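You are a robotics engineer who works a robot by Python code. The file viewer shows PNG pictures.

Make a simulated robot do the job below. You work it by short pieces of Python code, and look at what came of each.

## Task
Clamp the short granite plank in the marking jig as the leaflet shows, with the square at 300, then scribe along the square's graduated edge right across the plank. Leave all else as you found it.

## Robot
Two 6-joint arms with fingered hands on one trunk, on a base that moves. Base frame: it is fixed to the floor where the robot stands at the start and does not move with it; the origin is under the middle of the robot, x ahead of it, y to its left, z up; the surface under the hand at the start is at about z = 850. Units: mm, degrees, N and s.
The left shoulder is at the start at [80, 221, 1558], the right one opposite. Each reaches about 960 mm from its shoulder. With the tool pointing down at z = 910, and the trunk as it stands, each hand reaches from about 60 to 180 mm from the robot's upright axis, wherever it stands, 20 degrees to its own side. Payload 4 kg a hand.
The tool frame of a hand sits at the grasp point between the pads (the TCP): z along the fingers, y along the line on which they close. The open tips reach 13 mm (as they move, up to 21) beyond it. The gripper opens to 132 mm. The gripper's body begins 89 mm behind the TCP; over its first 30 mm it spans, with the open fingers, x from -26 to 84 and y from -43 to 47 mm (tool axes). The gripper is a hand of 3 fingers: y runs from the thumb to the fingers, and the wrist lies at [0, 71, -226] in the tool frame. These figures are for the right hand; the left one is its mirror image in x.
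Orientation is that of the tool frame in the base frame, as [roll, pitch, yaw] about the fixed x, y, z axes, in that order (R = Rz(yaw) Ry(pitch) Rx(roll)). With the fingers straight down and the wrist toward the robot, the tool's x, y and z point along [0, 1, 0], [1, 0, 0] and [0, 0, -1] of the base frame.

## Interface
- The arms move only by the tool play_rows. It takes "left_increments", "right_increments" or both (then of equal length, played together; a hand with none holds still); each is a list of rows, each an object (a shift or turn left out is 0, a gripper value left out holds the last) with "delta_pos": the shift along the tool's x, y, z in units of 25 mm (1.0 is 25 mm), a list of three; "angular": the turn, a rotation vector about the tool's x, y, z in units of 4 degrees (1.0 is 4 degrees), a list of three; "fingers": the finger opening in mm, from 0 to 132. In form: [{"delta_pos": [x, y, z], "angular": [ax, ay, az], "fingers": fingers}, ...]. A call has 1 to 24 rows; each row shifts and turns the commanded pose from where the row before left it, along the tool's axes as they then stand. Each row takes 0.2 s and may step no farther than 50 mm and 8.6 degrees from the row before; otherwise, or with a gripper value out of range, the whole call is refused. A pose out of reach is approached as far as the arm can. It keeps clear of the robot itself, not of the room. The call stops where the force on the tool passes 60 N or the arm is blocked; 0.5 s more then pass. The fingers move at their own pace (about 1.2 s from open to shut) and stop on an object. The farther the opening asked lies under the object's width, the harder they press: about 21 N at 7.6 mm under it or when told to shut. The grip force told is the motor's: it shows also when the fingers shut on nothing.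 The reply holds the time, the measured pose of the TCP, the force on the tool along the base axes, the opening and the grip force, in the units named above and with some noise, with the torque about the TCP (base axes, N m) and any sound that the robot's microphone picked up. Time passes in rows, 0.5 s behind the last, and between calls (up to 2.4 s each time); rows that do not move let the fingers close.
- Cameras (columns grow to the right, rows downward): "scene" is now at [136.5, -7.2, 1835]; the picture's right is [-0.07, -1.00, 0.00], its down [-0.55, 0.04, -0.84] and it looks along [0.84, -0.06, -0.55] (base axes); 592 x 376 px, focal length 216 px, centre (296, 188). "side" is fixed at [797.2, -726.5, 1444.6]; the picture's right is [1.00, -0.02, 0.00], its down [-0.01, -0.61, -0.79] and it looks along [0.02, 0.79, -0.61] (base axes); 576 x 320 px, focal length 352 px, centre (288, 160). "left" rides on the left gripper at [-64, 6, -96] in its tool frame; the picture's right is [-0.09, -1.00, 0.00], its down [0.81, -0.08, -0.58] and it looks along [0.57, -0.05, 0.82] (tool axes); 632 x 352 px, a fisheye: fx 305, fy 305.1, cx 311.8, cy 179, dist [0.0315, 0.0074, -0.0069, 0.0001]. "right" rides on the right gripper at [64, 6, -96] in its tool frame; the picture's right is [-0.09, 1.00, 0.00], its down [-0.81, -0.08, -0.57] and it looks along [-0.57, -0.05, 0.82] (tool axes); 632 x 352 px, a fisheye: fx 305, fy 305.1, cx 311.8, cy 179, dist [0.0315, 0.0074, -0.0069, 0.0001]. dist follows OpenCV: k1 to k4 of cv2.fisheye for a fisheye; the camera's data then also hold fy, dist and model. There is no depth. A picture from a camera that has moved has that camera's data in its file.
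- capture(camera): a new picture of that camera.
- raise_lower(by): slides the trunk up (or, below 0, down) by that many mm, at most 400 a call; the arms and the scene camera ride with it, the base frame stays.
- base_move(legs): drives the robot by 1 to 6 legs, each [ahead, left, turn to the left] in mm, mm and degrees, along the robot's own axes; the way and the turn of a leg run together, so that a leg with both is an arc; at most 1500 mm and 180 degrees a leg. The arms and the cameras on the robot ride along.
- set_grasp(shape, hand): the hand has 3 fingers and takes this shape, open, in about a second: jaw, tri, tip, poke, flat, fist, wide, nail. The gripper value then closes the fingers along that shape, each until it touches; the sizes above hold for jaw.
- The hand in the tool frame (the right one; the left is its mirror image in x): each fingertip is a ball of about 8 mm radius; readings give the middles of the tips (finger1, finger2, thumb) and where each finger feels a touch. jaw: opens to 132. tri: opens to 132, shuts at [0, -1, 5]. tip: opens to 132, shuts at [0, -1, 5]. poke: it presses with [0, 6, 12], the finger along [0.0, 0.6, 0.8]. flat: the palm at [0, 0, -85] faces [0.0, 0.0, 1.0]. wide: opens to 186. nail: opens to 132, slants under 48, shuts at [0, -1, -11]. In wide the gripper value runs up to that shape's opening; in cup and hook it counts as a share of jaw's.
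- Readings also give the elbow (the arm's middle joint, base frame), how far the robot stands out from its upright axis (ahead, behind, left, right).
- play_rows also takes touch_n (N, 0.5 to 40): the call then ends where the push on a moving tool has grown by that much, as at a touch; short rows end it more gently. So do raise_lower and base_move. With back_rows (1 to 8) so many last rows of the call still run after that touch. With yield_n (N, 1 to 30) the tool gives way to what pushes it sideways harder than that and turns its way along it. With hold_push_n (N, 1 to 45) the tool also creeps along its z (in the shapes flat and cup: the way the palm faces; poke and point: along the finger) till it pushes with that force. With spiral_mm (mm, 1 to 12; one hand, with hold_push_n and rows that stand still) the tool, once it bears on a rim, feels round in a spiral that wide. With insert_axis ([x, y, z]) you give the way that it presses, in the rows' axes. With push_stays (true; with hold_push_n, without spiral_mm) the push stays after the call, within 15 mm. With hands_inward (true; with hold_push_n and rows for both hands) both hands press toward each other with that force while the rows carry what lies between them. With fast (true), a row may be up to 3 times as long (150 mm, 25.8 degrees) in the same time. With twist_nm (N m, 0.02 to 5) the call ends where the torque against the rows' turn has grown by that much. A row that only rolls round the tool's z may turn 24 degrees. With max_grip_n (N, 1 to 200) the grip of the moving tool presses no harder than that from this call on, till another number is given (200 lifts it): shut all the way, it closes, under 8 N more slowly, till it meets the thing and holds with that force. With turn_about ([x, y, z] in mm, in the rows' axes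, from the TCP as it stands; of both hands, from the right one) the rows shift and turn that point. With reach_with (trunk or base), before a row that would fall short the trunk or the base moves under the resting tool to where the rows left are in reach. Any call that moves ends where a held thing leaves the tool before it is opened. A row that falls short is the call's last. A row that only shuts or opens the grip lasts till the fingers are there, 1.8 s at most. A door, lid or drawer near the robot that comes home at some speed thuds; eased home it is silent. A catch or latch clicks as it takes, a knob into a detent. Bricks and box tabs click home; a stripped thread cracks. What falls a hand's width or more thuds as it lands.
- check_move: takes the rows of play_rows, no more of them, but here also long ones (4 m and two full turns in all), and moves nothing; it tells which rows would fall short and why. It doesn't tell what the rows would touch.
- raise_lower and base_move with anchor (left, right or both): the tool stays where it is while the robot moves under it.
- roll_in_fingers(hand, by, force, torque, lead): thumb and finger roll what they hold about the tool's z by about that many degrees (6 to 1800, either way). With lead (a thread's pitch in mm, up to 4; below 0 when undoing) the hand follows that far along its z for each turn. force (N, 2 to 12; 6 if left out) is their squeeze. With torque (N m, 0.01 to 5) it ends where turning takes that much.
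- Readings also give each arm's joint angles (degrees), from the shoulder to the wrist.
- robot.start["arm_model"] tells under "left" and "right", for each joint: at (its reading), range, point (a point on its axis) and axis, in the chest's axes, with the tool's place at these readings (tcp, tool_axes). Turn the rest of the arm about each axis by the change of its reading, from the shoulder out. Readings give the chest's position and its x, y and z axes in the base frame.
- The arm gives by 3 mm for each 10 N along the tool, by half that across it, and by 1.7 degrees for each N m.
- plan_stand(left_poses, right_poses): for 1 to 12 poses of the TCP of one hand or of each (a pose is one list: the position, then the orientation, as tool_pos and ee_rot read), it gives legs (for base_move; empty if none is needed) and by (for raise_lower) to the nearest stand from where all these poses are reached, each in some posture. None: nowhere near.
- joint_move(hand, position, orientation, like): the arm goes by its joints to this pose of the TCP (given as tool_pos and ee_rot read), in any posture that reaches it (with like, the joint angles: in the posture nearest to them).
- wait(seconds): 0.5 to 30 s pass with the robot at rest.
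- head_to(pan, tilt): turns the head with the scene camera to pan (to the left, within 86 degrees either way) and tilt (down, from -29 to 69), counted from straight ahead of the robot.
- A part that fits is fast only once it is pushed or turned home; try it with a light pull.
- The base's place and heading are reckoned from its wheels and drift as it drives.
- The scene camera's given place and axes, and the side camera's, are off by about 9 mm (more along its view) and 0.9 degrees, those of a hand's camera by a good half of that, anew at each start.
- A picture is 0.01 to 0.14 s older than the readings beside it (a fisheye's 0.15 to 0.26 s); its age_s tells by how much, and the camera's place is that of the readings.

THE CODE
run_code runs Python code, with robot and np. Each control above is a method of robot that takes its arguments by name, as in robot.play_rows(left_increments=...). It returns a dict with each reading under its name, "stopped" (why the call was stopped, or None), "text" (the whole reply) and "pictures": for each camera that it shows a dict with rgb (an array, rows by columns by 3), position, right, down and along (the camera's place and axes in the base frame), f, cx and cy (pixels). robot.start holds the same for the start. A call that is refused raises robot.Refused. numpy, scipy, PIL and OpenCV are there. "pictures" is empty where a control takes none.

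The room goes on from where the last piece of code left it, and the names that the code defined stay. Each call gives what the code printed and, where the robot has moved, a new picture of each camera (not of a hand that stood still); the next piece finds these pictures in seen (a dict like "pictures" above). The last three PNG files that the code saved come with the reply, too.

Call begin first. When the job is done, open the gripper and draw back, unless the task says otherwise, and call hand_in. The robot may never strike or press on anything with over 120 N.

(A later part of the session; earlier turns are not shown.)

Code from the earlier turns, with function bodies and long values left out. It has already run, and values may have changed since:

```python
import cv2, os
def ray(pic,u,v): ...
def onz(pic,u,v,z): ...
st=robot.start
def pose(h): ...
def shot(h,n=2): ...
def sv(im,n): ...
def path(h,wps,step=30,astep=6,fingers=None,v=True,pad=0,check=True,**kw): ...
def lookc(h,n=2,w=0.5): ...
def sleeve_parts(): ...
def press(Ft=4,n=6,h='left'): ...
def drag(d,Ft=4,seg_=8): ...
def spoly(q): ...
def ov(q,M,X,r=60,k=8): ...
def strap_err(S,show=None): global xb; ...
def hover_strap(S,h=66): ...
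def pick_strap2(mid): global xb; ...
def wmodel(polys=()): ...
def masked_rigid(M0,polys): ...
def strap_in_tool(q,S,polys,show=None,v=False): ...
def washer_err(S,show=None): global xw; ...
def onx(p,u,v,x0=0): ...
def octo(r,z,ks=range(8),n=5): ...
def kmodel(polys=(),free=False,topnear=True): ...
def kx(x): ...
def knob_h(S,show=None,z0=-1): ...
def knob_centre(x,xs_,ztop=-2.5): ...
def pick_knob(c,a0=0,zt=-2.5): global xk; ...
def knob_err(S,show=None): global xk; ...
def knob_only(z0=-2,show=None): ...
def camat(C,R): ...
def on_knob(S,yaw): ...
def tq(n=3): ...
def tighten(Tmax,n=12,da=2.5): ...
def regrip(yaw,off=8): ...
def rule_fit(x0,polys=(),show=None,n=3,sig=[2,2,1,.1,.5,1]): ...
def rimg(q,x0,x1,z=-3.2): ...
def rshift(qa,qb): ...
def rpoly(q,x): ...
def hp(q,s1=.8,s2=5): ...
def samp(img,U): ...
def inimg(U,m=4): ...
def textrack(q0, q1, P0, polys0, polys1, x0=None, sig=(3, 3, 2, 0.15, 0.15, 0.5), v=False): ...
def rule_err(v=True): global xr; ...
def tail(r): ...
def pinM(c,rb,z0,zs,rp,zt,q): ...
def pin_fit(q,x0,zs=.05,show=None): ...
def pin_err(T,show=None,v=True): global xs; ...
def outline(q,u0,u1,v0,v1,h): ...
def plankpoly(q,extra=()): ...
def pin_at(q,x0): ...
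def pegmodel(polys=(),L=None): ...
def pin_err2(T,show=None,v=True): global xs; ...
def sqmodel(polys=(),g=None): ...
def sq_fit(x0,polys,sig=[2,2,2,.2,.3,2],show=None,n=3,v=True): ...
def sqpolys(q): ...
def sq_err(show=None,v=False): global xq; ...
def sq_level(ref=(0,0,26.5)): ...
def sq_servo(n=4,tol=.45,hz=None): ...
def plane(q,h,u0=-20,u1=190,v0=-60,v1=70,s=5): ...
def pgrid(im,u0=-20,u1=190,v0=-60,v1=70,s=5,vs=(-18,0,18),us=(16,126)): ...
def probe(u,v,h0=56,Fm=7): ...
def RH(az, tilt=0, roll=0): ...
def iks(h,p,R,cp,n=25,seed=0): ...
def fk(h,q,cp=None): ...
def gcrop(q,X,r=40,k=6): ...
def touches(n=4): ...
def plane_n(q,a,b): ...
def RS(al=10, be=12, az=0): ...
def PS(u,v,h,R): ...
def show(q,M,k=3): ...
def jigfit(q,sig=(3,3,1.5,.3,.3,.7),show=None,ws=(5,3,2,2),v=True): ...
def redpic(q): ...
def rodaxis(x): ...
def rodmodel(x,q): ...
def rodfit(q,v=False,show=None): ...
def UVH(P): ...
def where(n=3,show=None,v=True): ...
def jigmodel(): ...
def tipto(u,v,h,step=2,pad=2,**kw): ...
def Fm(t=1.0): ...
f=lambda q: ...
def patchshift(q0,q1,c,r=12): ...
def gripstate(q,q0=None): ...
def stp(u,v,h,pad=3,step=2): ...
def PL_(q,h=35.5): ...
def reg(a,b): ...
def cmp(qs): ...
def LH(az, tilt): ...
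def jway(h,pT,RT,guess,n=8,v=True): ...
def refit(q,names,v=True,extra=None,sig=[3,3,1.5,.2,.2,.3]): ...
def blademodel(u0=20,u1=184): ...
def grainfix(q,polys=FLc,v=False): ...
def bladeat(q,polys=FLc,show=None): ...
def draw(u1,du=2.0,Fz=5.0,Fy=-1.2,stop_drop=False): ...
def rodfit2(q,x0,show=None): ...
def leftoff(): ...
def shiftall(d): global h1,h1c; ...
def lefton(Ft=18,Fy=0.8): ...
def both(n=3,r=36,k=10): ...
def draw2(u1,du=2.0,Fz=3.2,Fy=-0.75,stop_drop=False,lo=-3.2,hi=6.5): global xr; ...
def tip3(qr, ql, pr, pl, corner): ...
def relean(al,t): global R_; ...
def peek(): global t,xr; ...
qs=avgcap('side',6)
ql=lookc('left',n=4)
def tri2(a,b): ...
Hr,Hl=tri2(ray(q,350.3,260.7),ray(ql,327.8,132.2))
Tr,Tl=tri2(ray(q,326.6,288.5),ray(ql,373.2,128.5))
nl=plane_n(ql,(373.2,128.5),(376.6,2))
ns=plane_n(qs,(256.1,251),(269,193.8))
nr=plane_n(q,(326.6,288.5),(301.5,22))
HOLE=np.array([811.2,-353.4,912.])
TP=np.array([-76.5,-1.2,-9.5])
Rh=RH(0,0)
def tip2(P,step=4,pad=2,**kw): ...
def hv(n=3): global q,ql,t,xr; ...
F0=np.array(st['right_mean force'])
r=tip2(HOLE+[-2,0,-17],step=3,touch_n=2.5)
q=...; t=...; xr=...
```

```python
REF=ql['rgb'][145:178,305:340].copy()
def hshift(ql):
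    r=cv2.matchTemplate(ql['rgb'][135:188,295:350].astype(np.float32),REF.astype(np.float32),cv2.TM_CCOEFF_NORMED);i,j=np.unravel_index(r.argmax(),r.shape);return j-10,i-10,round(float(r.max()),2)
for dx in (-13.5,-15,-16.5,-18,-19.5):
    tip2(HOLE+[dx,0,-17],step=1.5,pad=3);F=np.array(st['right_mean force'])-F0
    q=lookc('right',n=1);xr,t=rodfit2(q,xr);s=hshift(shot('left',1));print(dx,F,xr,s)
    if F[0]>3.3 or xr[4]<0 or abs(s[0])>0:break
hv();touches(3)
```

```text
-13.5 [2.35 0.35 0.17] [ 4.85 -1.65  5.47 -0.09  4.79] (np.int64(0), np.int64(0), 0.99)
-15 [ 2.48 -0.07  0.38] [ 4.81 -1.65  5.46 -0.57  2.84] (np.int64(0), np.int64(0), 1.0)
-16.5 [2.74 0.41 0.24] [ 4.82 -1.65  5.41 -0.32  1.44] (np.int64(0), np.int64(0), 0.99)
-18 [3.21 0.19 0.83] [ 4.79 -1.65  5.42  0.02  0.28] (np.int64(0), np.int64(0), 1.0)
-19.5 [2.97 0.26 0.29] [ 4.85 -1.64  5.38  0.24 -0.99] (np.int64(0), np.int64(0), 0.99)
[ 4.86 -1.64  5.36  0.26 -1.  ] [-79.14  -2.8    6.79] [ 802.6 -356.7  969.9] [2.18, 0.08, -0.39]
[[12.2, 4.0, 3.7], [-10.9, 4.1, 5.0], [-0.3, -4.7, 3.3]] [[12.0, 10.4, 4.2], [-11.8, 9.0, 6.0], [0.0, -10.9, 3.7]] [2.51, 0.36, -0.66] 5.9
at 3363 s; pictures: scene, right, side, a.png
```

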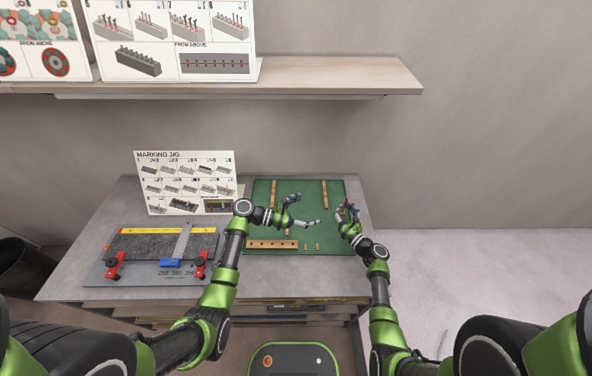

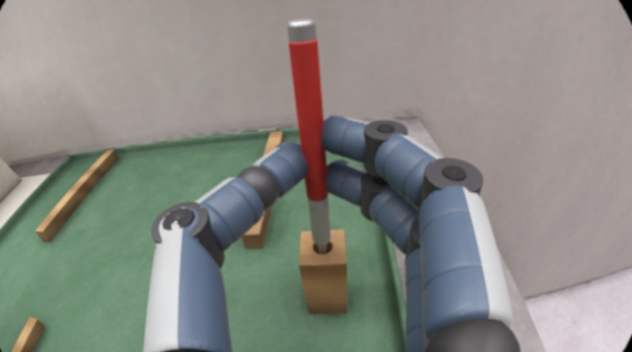

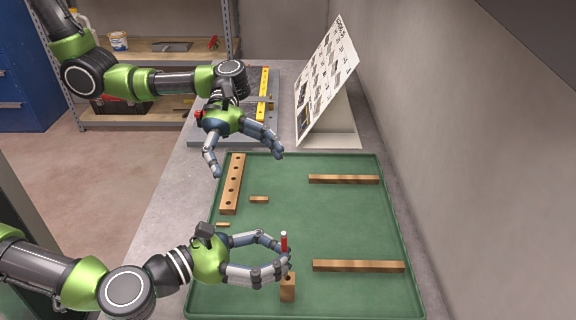

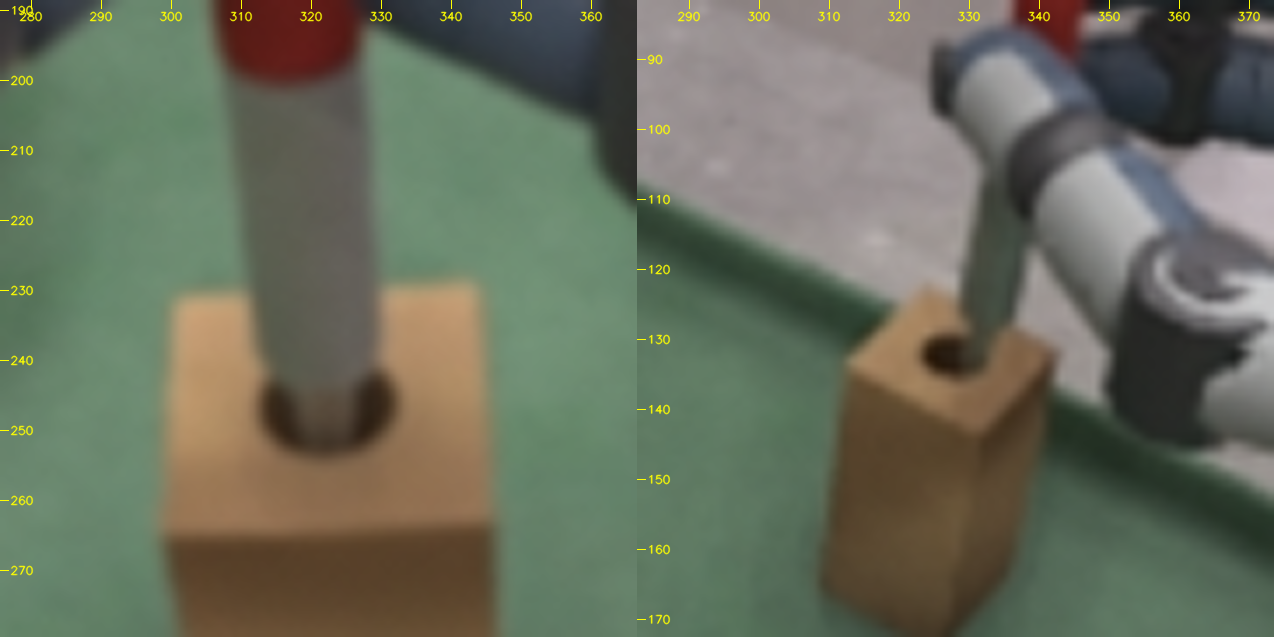

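```python
for dx in (-16,-13.5,-11.5,-10):
    tip2(HOLE+[dx,0,-17],step=1.5,pad=3);F=np.array(st['right_mean force'])-F0
    q=lookc('right',n=1);xr,t=rodfit2(q,xr);print(dx,F,xr)
hv();touches(3)
```

```text
-16 [ 1.71 -0.45  0.16] [ 4.88 -1.64  5.42  0.03  1.41]
-13.5 [ 1.42 -0.34  0.23] [ 4.87 -1.63  5.49  0.29  4.09]
-11.5 [ 1.45 -0.32  0.2 ] [ 4.88 -1.62  5.52  0.71  4.85]
-10 [ 0.56 -0.05 -0.43] [ 4.87 -1.59  5.56  0.96  6.55]
[ 4.87 -1.59  5.51  0.96  6.56] [-78.59  -3.78  -4.08] [ 812.4 -356.2  970.1] [0.7, 0.21, -0.69]
[[11.9, 4.7, 4.0], [-11.2, 4.1, 3.0], [0.3, -5.4, 2.8]] [[12.0, 10.4, 4.2], [-11.9, 9.0, 5.3], [0.0, -10.9, 3.7]] [0.29, 0.17, -0.26] 6.1
at 3372 s; pictures: scene, right, side, a.png
```

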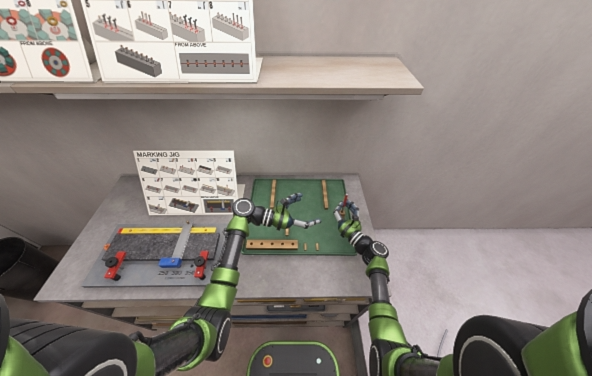

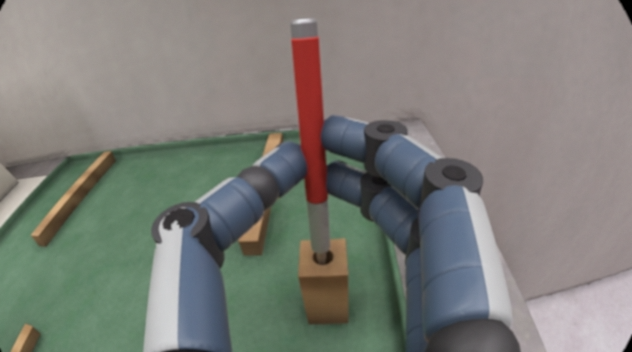

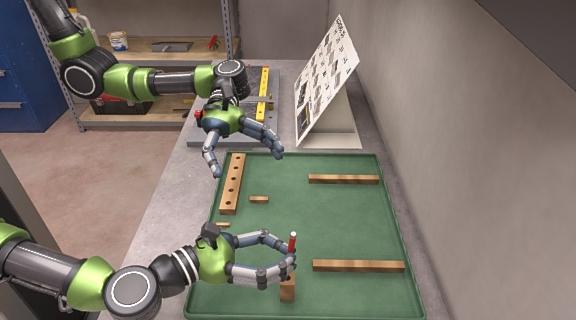

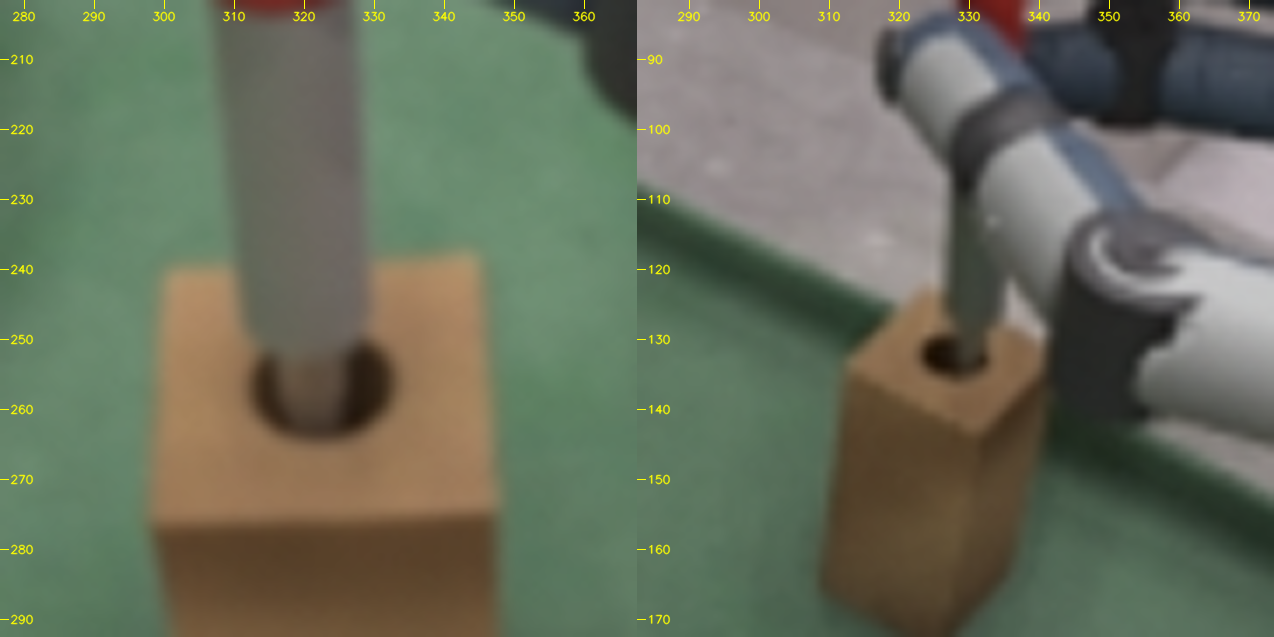

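```python
tip2(HOLE+[-4,0,-17],step=1.5,pad=2)
Rh=RH(0,-3)
tip2(HOLE+[-3,0,-17],step=1.5,pad=3)
hv(4);print(np.array(st['right_mean force'])-F0)
sv(np.hstack([gcrop(q,HOLE+[0,0,4],r=25,k=14),gcrop(ql,HOLE+[0,0,4],r=25,k=14)]),'a.png')
```

```text
[ 4.94 -1.5   5.64  1.33  9.91] [-77.83  -4.2   -8.72] [ 813.7 -356.3  970.8] [0.06, 0.28, -0.3]
[0.47 0.4  0.43]
at 3376 s; pictures: scene, side, a.png
```

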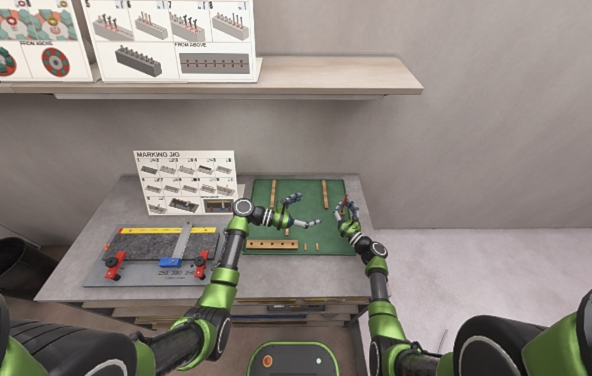

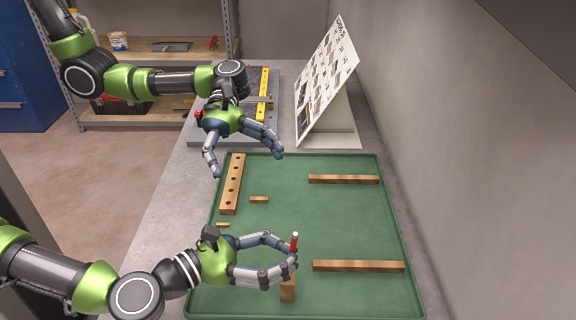

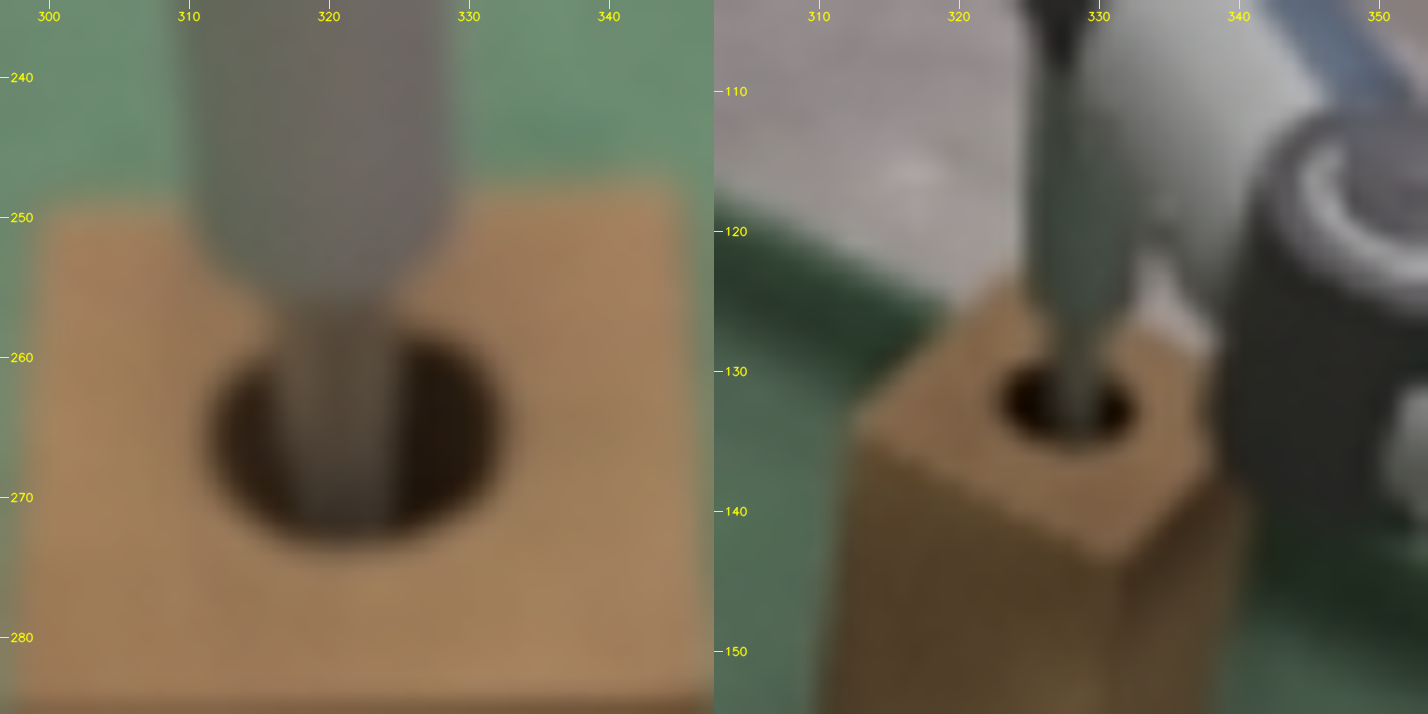

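```python
off=np.array([-3,-0.6,-17.])
for dz,dx in ((4,0),(3,0),(3,-.2),(3,-.4),(3,-.4),(3,-.4)):
    off+=[dx,0,-dz]
    r=tip2(HOLE+off,step=1.5,pad=3);F=np.array(st['right_mean force'])-F0;print(off,F,pose('right')[0])
    if F[2]>2.2:break
hv(3)
```

```text
[ -3.   -0.6 -21. ] [0.22 0.32 0.08] [ 813.  -354.8  965.9]
[ -3.   -0.6 -24. ] [ 0.34 -0.05  0.4 ] [ 814.6 -358.1  964.1]
[ -3.2  -0.6 -27. ] [ 0.54 -0.04  2.6 ] [ 813.7 -356.2  963. ]
[ 5.2  -1.15  5.84  0.99 10.83] [-77.35  -3.36  -9.79] [ 814. -356.  963.] [0.39, 0.36, 2.73]
at 3381 s; pictures: scene, right, side, a.png
```

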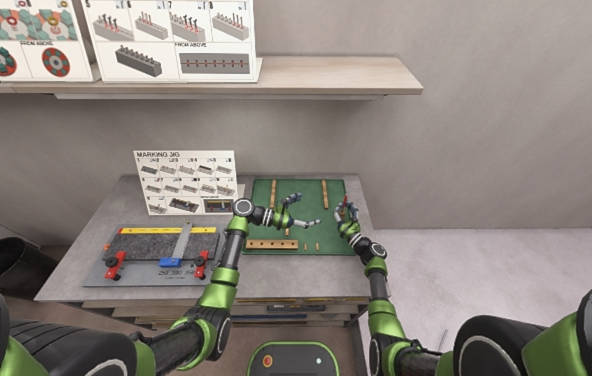

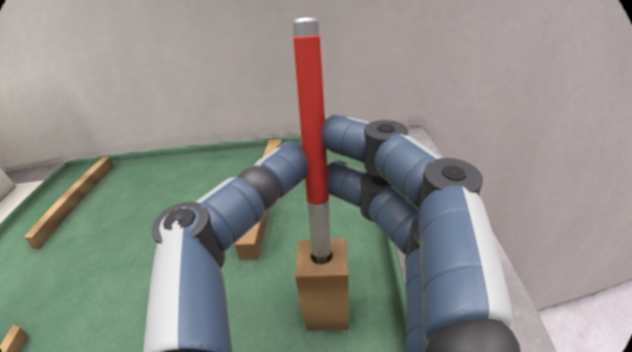

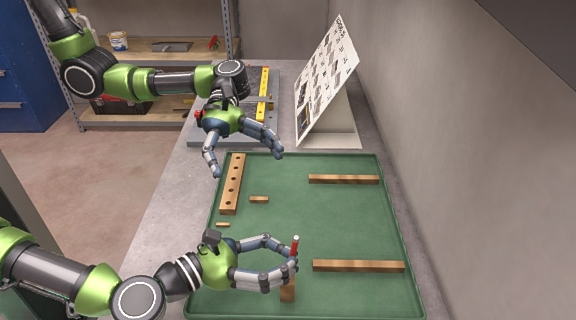

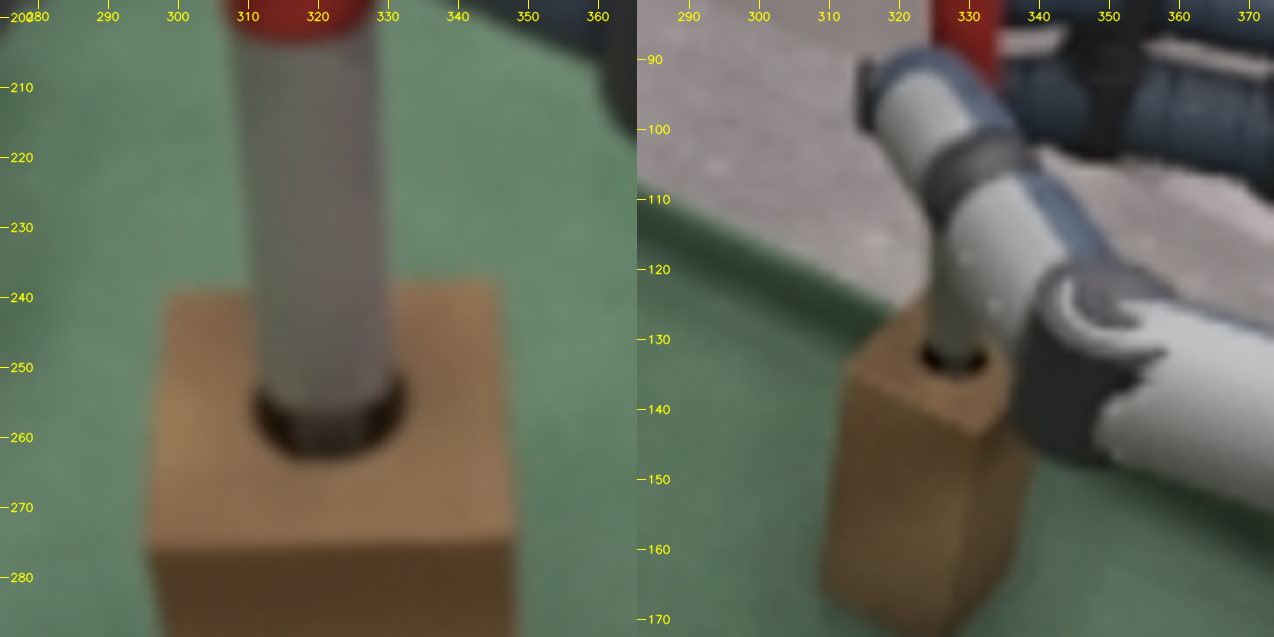

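```python
off+=[0,0,3.5];tip2(HOLE+off,step=1.5,pad=2)
off+=[-2.2,-0.5,0];tip2(HOLE+off,step=1.5,pad=3);print(off,np.array(st['right_mean force'])-F0)
for dz,dx in ((2,0),(2,0),(3,-.3),(3,-.4),(3,-.4),(3,-.4)):
    off+=[dx,0,-dz]
    r=tip2(HOLE+off,step=1.5,pad=3);F=np.array(st['right_mean force'])-F0;print(off,F,pose('right')[0])
    if F[2]>2.2:break
hv(3)
```

```text
[ -5.4  -1.1 -23.5] [ 0.4  -0.51  0.49]
[ -5.4  -1.1 -25.5] [ 0.6  -0.17  0.45] [ 811.4 -356.3  962.5]
[ -5.4  -1.1 -27.5] [0.83 0.4  3.56] [ 811.8 -356.5  962.1]
[ 5.23 -1.27  5.82  0.65 10.65] [-77.37  -2.99  -9.58] [ 811.9 -356.5  962.1] [0.82, 0.32, 3.45]
at 3386 s; pictures: scene, side, a.png
```

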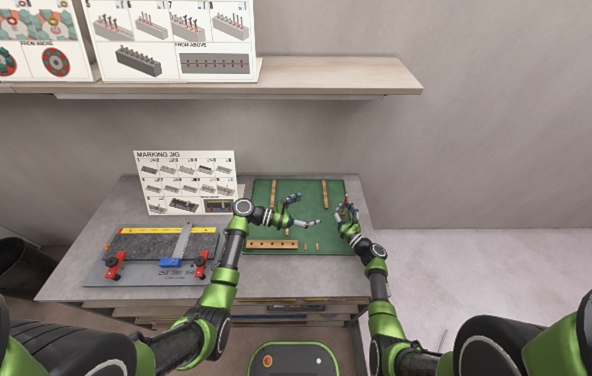

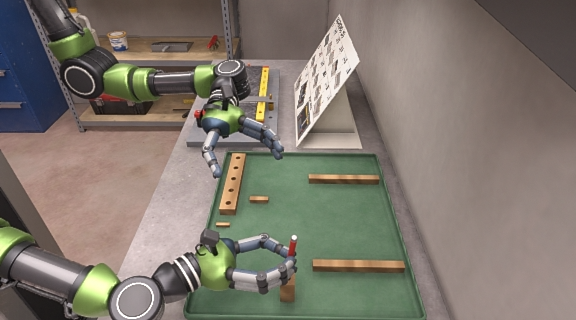

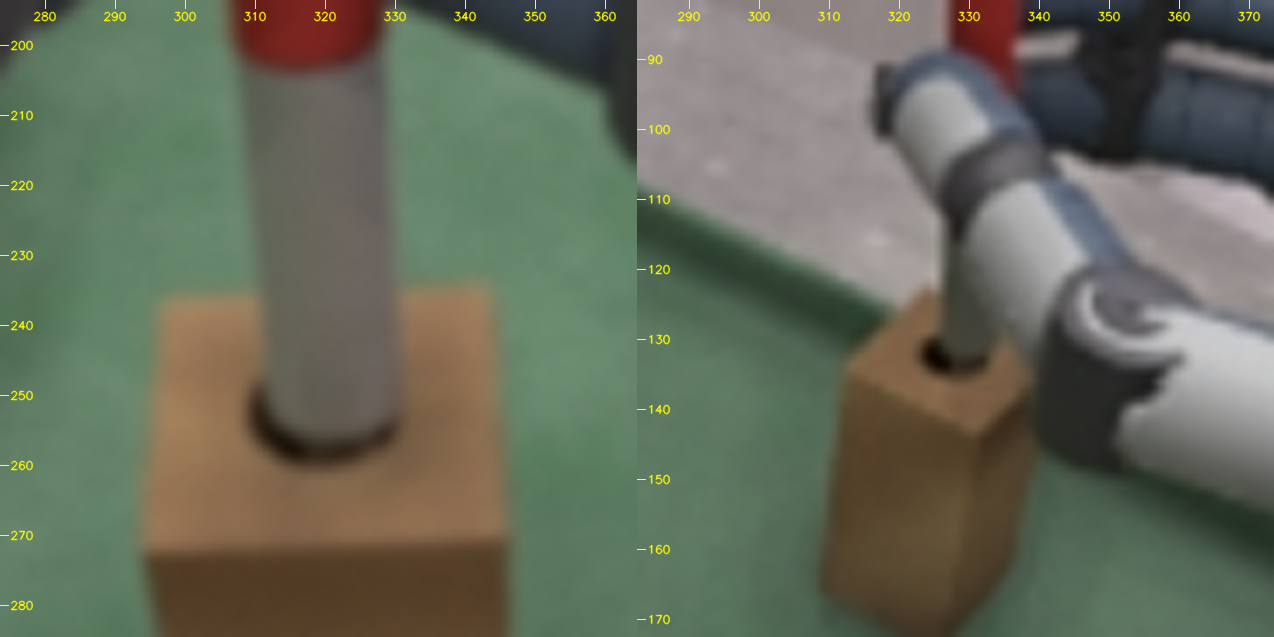

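```python
off+=[0,0,3.5];tip2(HOLE+off,step=1.5,pad=2)
off[:2]=[-4.4,-0.4];tip2(HOLE+off,step=1.5,pad=3);print(off,np.array(st['right_mean force'])-F0)
hv(3);sv(np.hstack([gcrop(q,HOLE+[0,0,4],r=25,k=14),gcrop(ql,HOLE+[0,0,4],r=25,k=14)]),'b.png')
for dz,dx in ((1.5,0),(1.5,0),(2,0),(3,-.4),(3,-.4),(3,-.4)):
    off+=[dx,0,-dz]
    r=tip2(HOLE+off,step=1.5,pad=3);F=np.array(st['right_mean force'])-F0;print(off,F,pose('right')[0])
    if F[2]>2.0:break
hv(3);sv(np.hstack([gcrop(q,HOLE+[0,0,4],r=25,k=14),gcrop(ql,HOLE+[0,0,4],r=25,k=14)]),'a.png')
```

```text
[ -4.4  -0.4 -24. ] [0.15 0.19 0.26]
[ 4.9  -1.33  5.81 -0.17 10.42] [-77.76  -1.87  -9.26] [ 814.9 -354.4  963.8] [0.37, 0.21, -0.55]
[ -4.4  -0.4 -25.5] [ 0.73 -0.35  0.84] [ 812.7 -355.5  963.1]
[ -4.4  -0.4 -27. ] [ 0.75 -0.11  3.97] [ 814.7 -354.7  961.2]
[ 5.22 -1.31  5.8  -0.48 11.53] [-77.14  -1.41 -10.83] [ 814.7 -354.7  961.2] [0.31, -0.47, 3.31]
at 3392 s; pictures: scene, side, b.png, a.png
```

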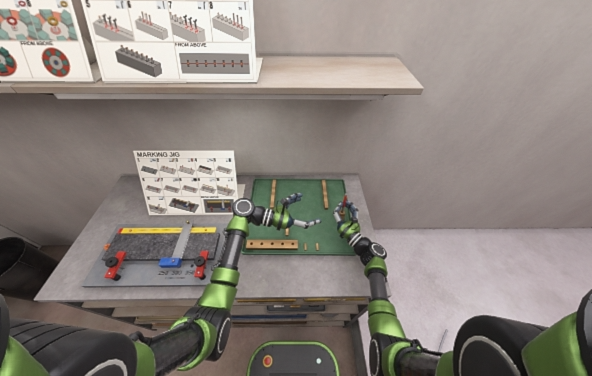

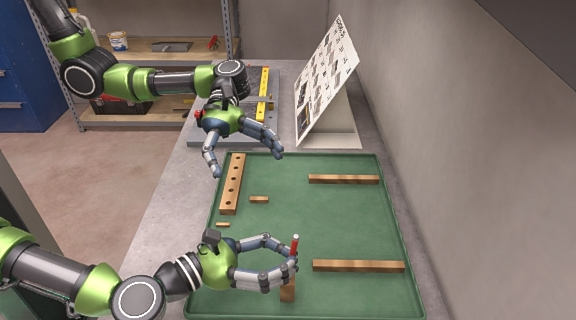

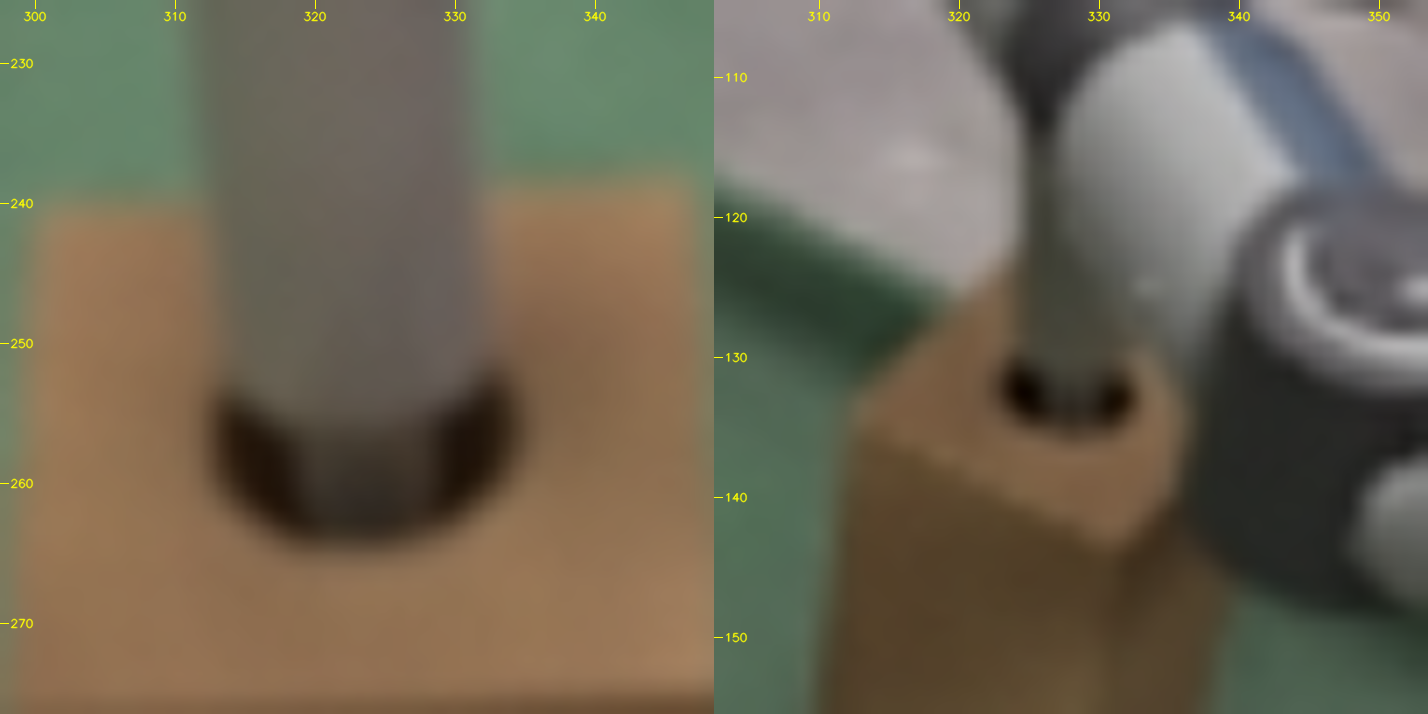

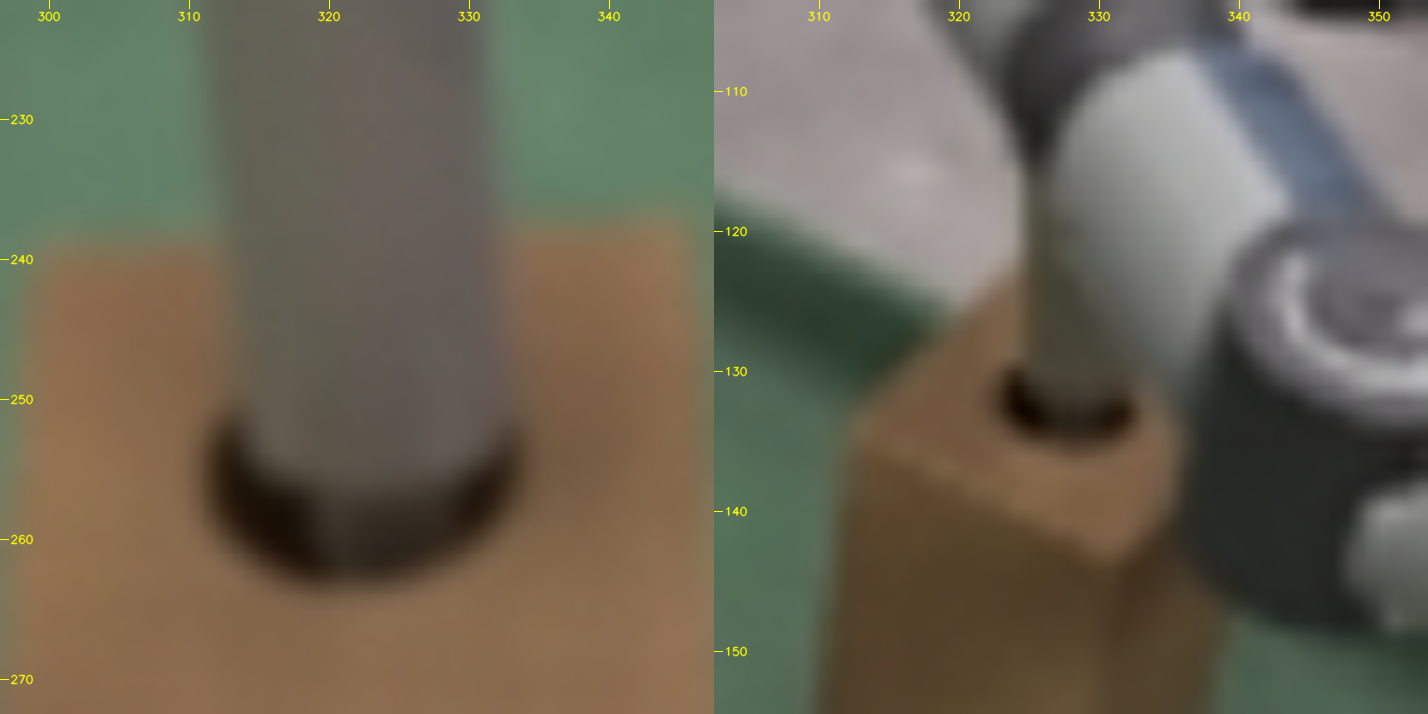

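```python
off+=[0,0.3,1.0];tip2(HOLE+off,step=1.5,pad=3);print(off,np.array(st['right_mean force'])-F0)
ims=[]
for i in range(6):
    off+=[-0.8,0,-0.1]
    r=tip2(HOLE+off,step=1.5,pad=3);F=np.array(st['right_mean force'])-F0;print(off,F,pose('right')[0])
    q=lookc('right',n=2);ims.append(gcrop(q,HOLE+[0,0,0],r=20,k=7))
    if F[2]<0.7:break
sv(np.hstack(ims),'b.png')
hv(3);sv(np.hstack([gcrop(q,HOLE+[0,0,4],r=25,k=14),gcrop(ql,HOLE+[0,0,4],r=25,k=14)]),'a.png')
```

```text
[ -4.4  -0.1 -26. ] [0.57 0.03 2.03]
[ -5.2  -0.1 -26.1] [0.61 0.2  3.08] [ 812.5 -356.7  961.5]
[ -6.   -0.1 -26.2] [0.57 0.28 3.45] [ 813.  -355.8  963. ]
[ -6.8  -0.1 -26.3] [1.05 0.04 2.89] [ 811.3 -356.3  962.9]
[ -7.6  -0.1 -26.4] [1.2  0.32 3.62] [ 809.3 -354.9  962.2]
[ -8.4  -0.1 -26.5] [1.03 0.48 4.81] [ 808.7 -355.3  962. ]
[ -9.2  -0.1 -26.6] [1.3  0.67 4.37] [ 808.  -355.6  962.3]
[ 5.23 -1.42  5.72 -1.07  7.29] [-78.1   -0.65  -4.92] [ 808.  -355.6  962.3] [1.41, -0.04, 4.1]
at 3403 s; pictures: scene, right, side, b.png, a.png
```

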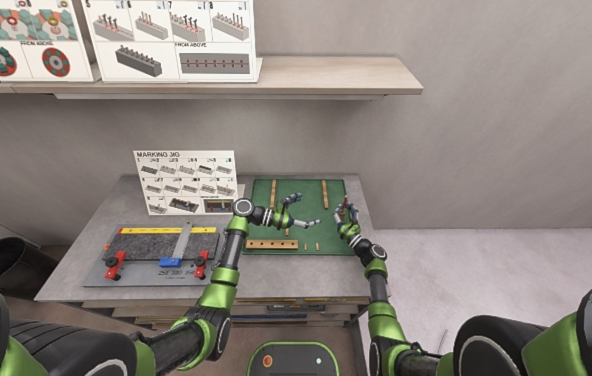

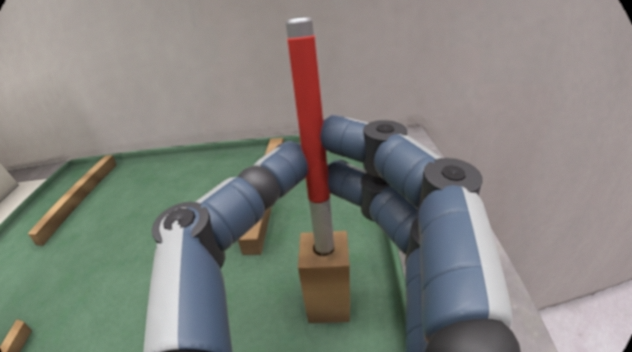

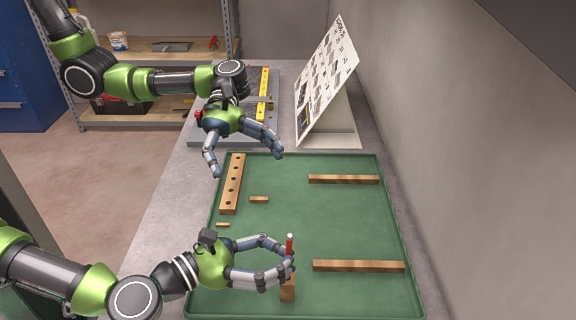

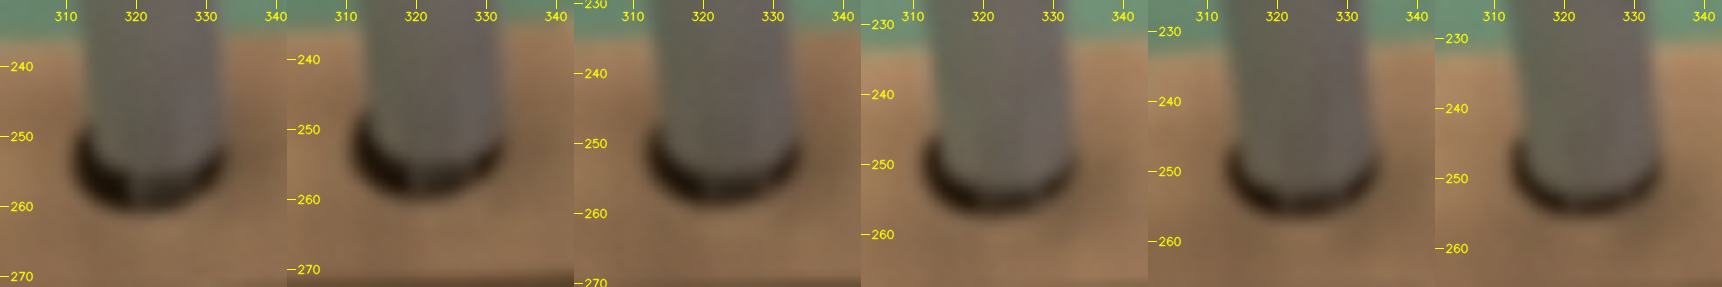

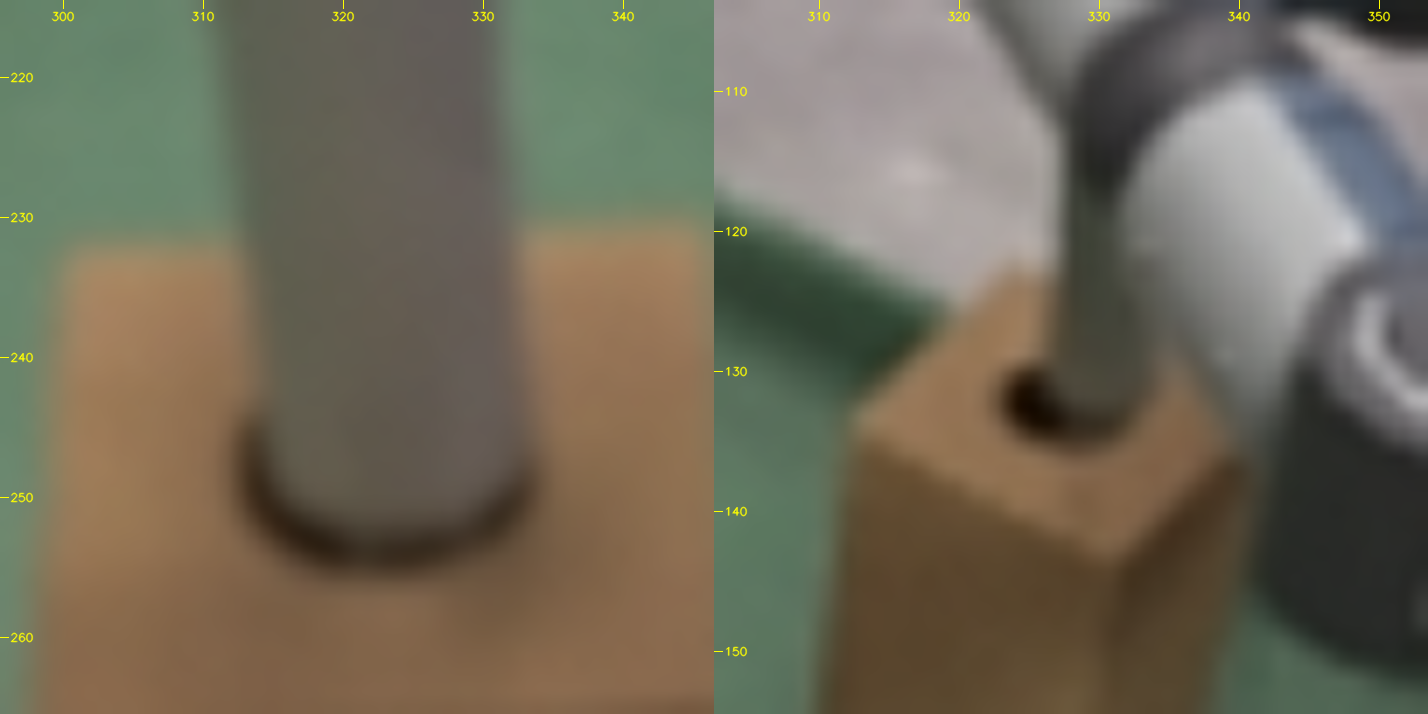

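```python
off+=[0,0,2.6];tip2(HOLE+off,step=1.5,pad=2)
off[:2]=[-5,0.1];tip2(HOLE+off,step=1.5,pad=2)
off[2]=-25.8;tip2(HOLE+off,step=1.5,pad=3);print(off,np.array(st['right_mean force'])-F0)
ims=[]
for i in range(6):
    off+=[0.8,0,-0.15]
    r=tip2(HOLE+off,step=1.5,pad=3);F=np.array(st['right_mean force'])-F0;print(off,F,pose('right')[0])
    q=lookc('right',n=2);ql=shot('left',2);ims.append(np.vstack([gcrop(q,HOLE+[0,0,0],r=20,k=7),gcrop(ql,HOLE,r=20,k=7)]))
    if F[2]<0.5 and i>0 or F[0]<-1:break
sv(np.hstack(ims),'b.png')
hv(3);sv(np.hstack([gcrop(q,HOLE+[0,0,4],r=25,k=14),gcrop(ql,HOLE+[0,0,4],r=25,k=14)]),'a.png')
```

```text
[ -5.    0.1 -25.8] [0.53 0.26 0.64]
[ -4.2    0.1  -25.95] [0.73 0.09 3.07] [ 813.1 -355.1  963.1]
[ -3.4   0.1 -26.1] [0.15 0.02 1.59] [ 813.1 -355.3  962. ]
[ -2.6    0.1  -26.25] [ 0.14 -0.23  0.95] [ 816.2 -354.7  963.3]
[ -1.8   0.1 -26.4] [0.48 0.1  0.11] [ 818.  -355.3  961.9]
[ 4.96 -1.46  5.75 -1.34 10.84] [-77.57  -0.32  -9.91] [ 818.  -355.4  961.8] [0.21, 0.17, -0.65]
at 3412 s; pictures: scene, right, side, b.png, a.png
```

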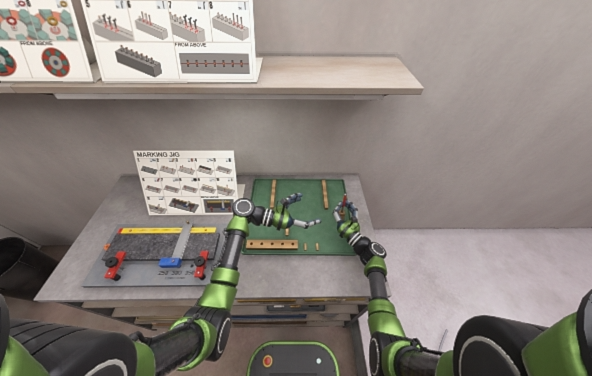

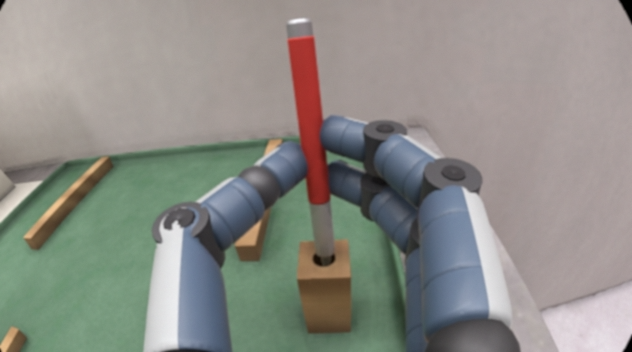

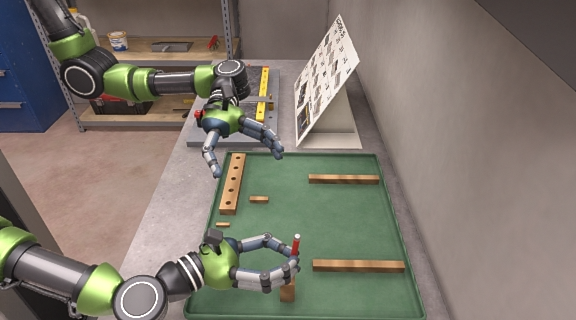

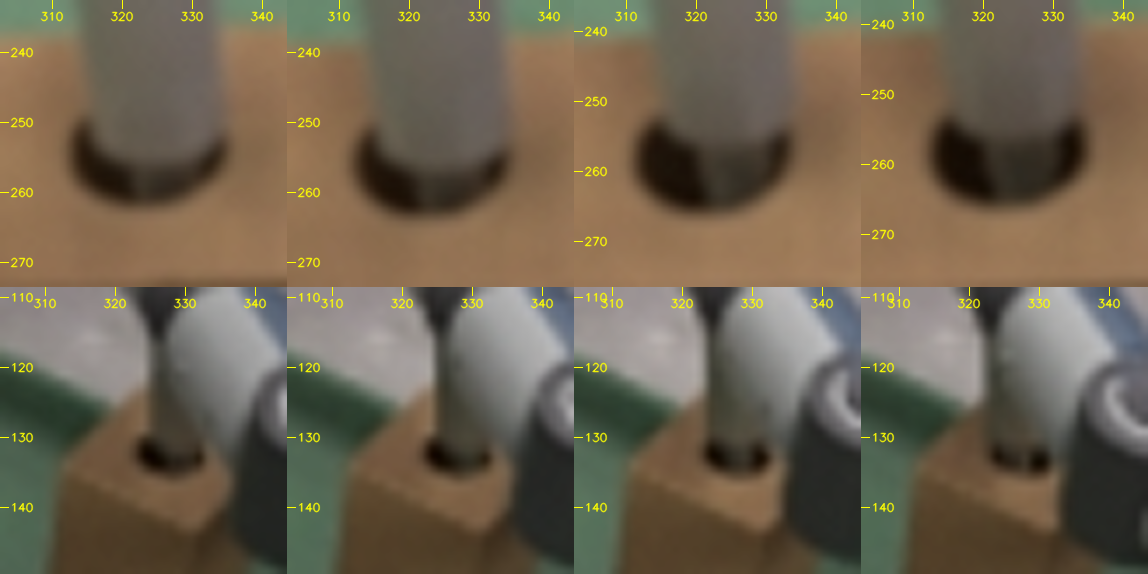

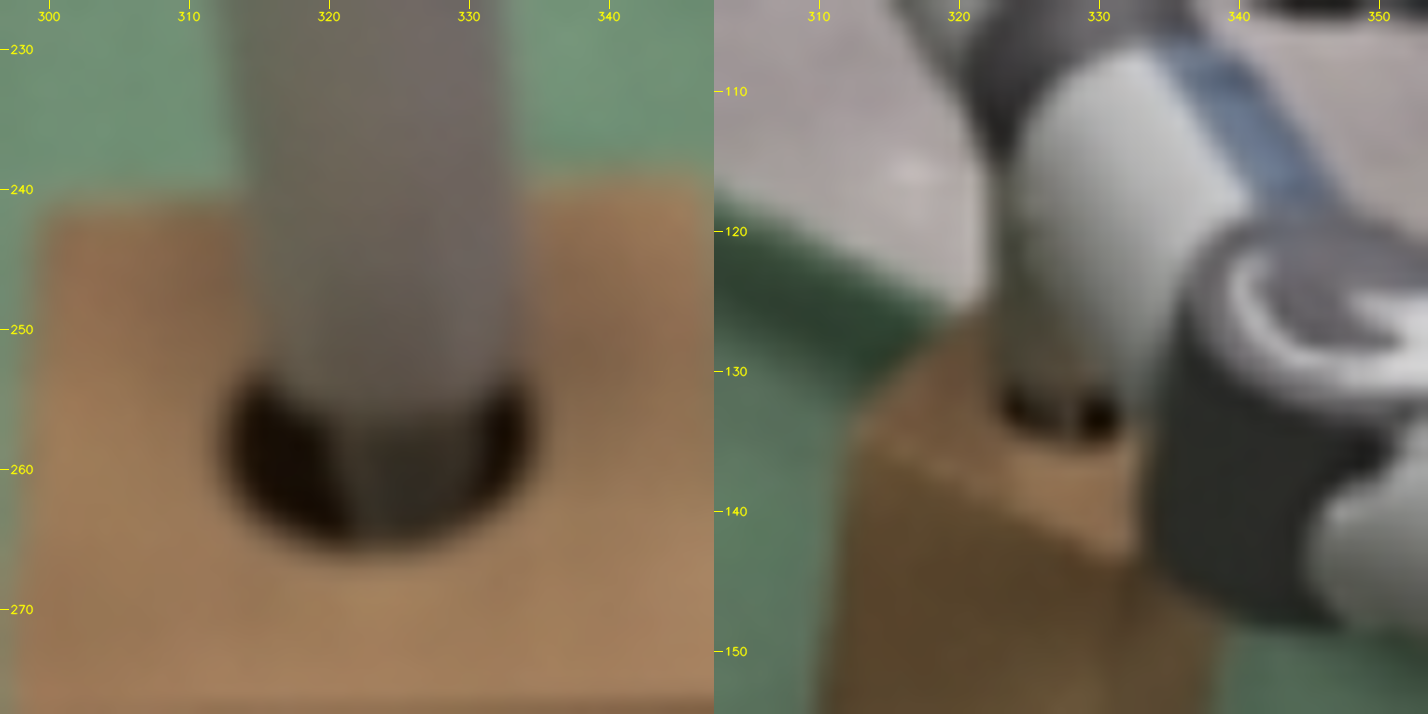

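```python
off+=[-0.4,0.7,0];tip2(HOLE+off,step=1.5,pad=3)
for dz,dx in ((1.2,0),(1.5,0),(2,-.2),(3,-.4),(3,-.4),(3,-.4)):
    off+=[dx,0,-dz]
    r=tip2(HOLE+off,step=1.5,pad=3);F=np.array(st['right_mean force'])-F0;print(off,F,pose('right')[0])
    if F[2]>2.2:break
hv(3);sv(np.hstack([gcrop(q,HOLE+[0,0,4],r=25,k=14),gcrop(ql,HOLE+[0,0,4],r=25,k=14)]),'a.png')
```

```text
[ -2.2   0.8 -27.6] [0.82 0.1  0.25] [ 816.7 -353.9  960.7]
[ -2.2   0.8 -29.1] [ 0.31 -0.12  0.13] [ 816.5 -354.4  959.8]
[ -2.4   0.8 -31.1] [ 0.74 -0.27  4.76] [ 815.7 -353.9  959.6]
[ 5.27 -1.56  5.76 -2.42 10.82] [-77.21   1.14  -9.86] [ 815.8 -353.9  959.6] [0.13, -0.26, 4.01]
at 3417 s; pictures: scene, side, a.png
```

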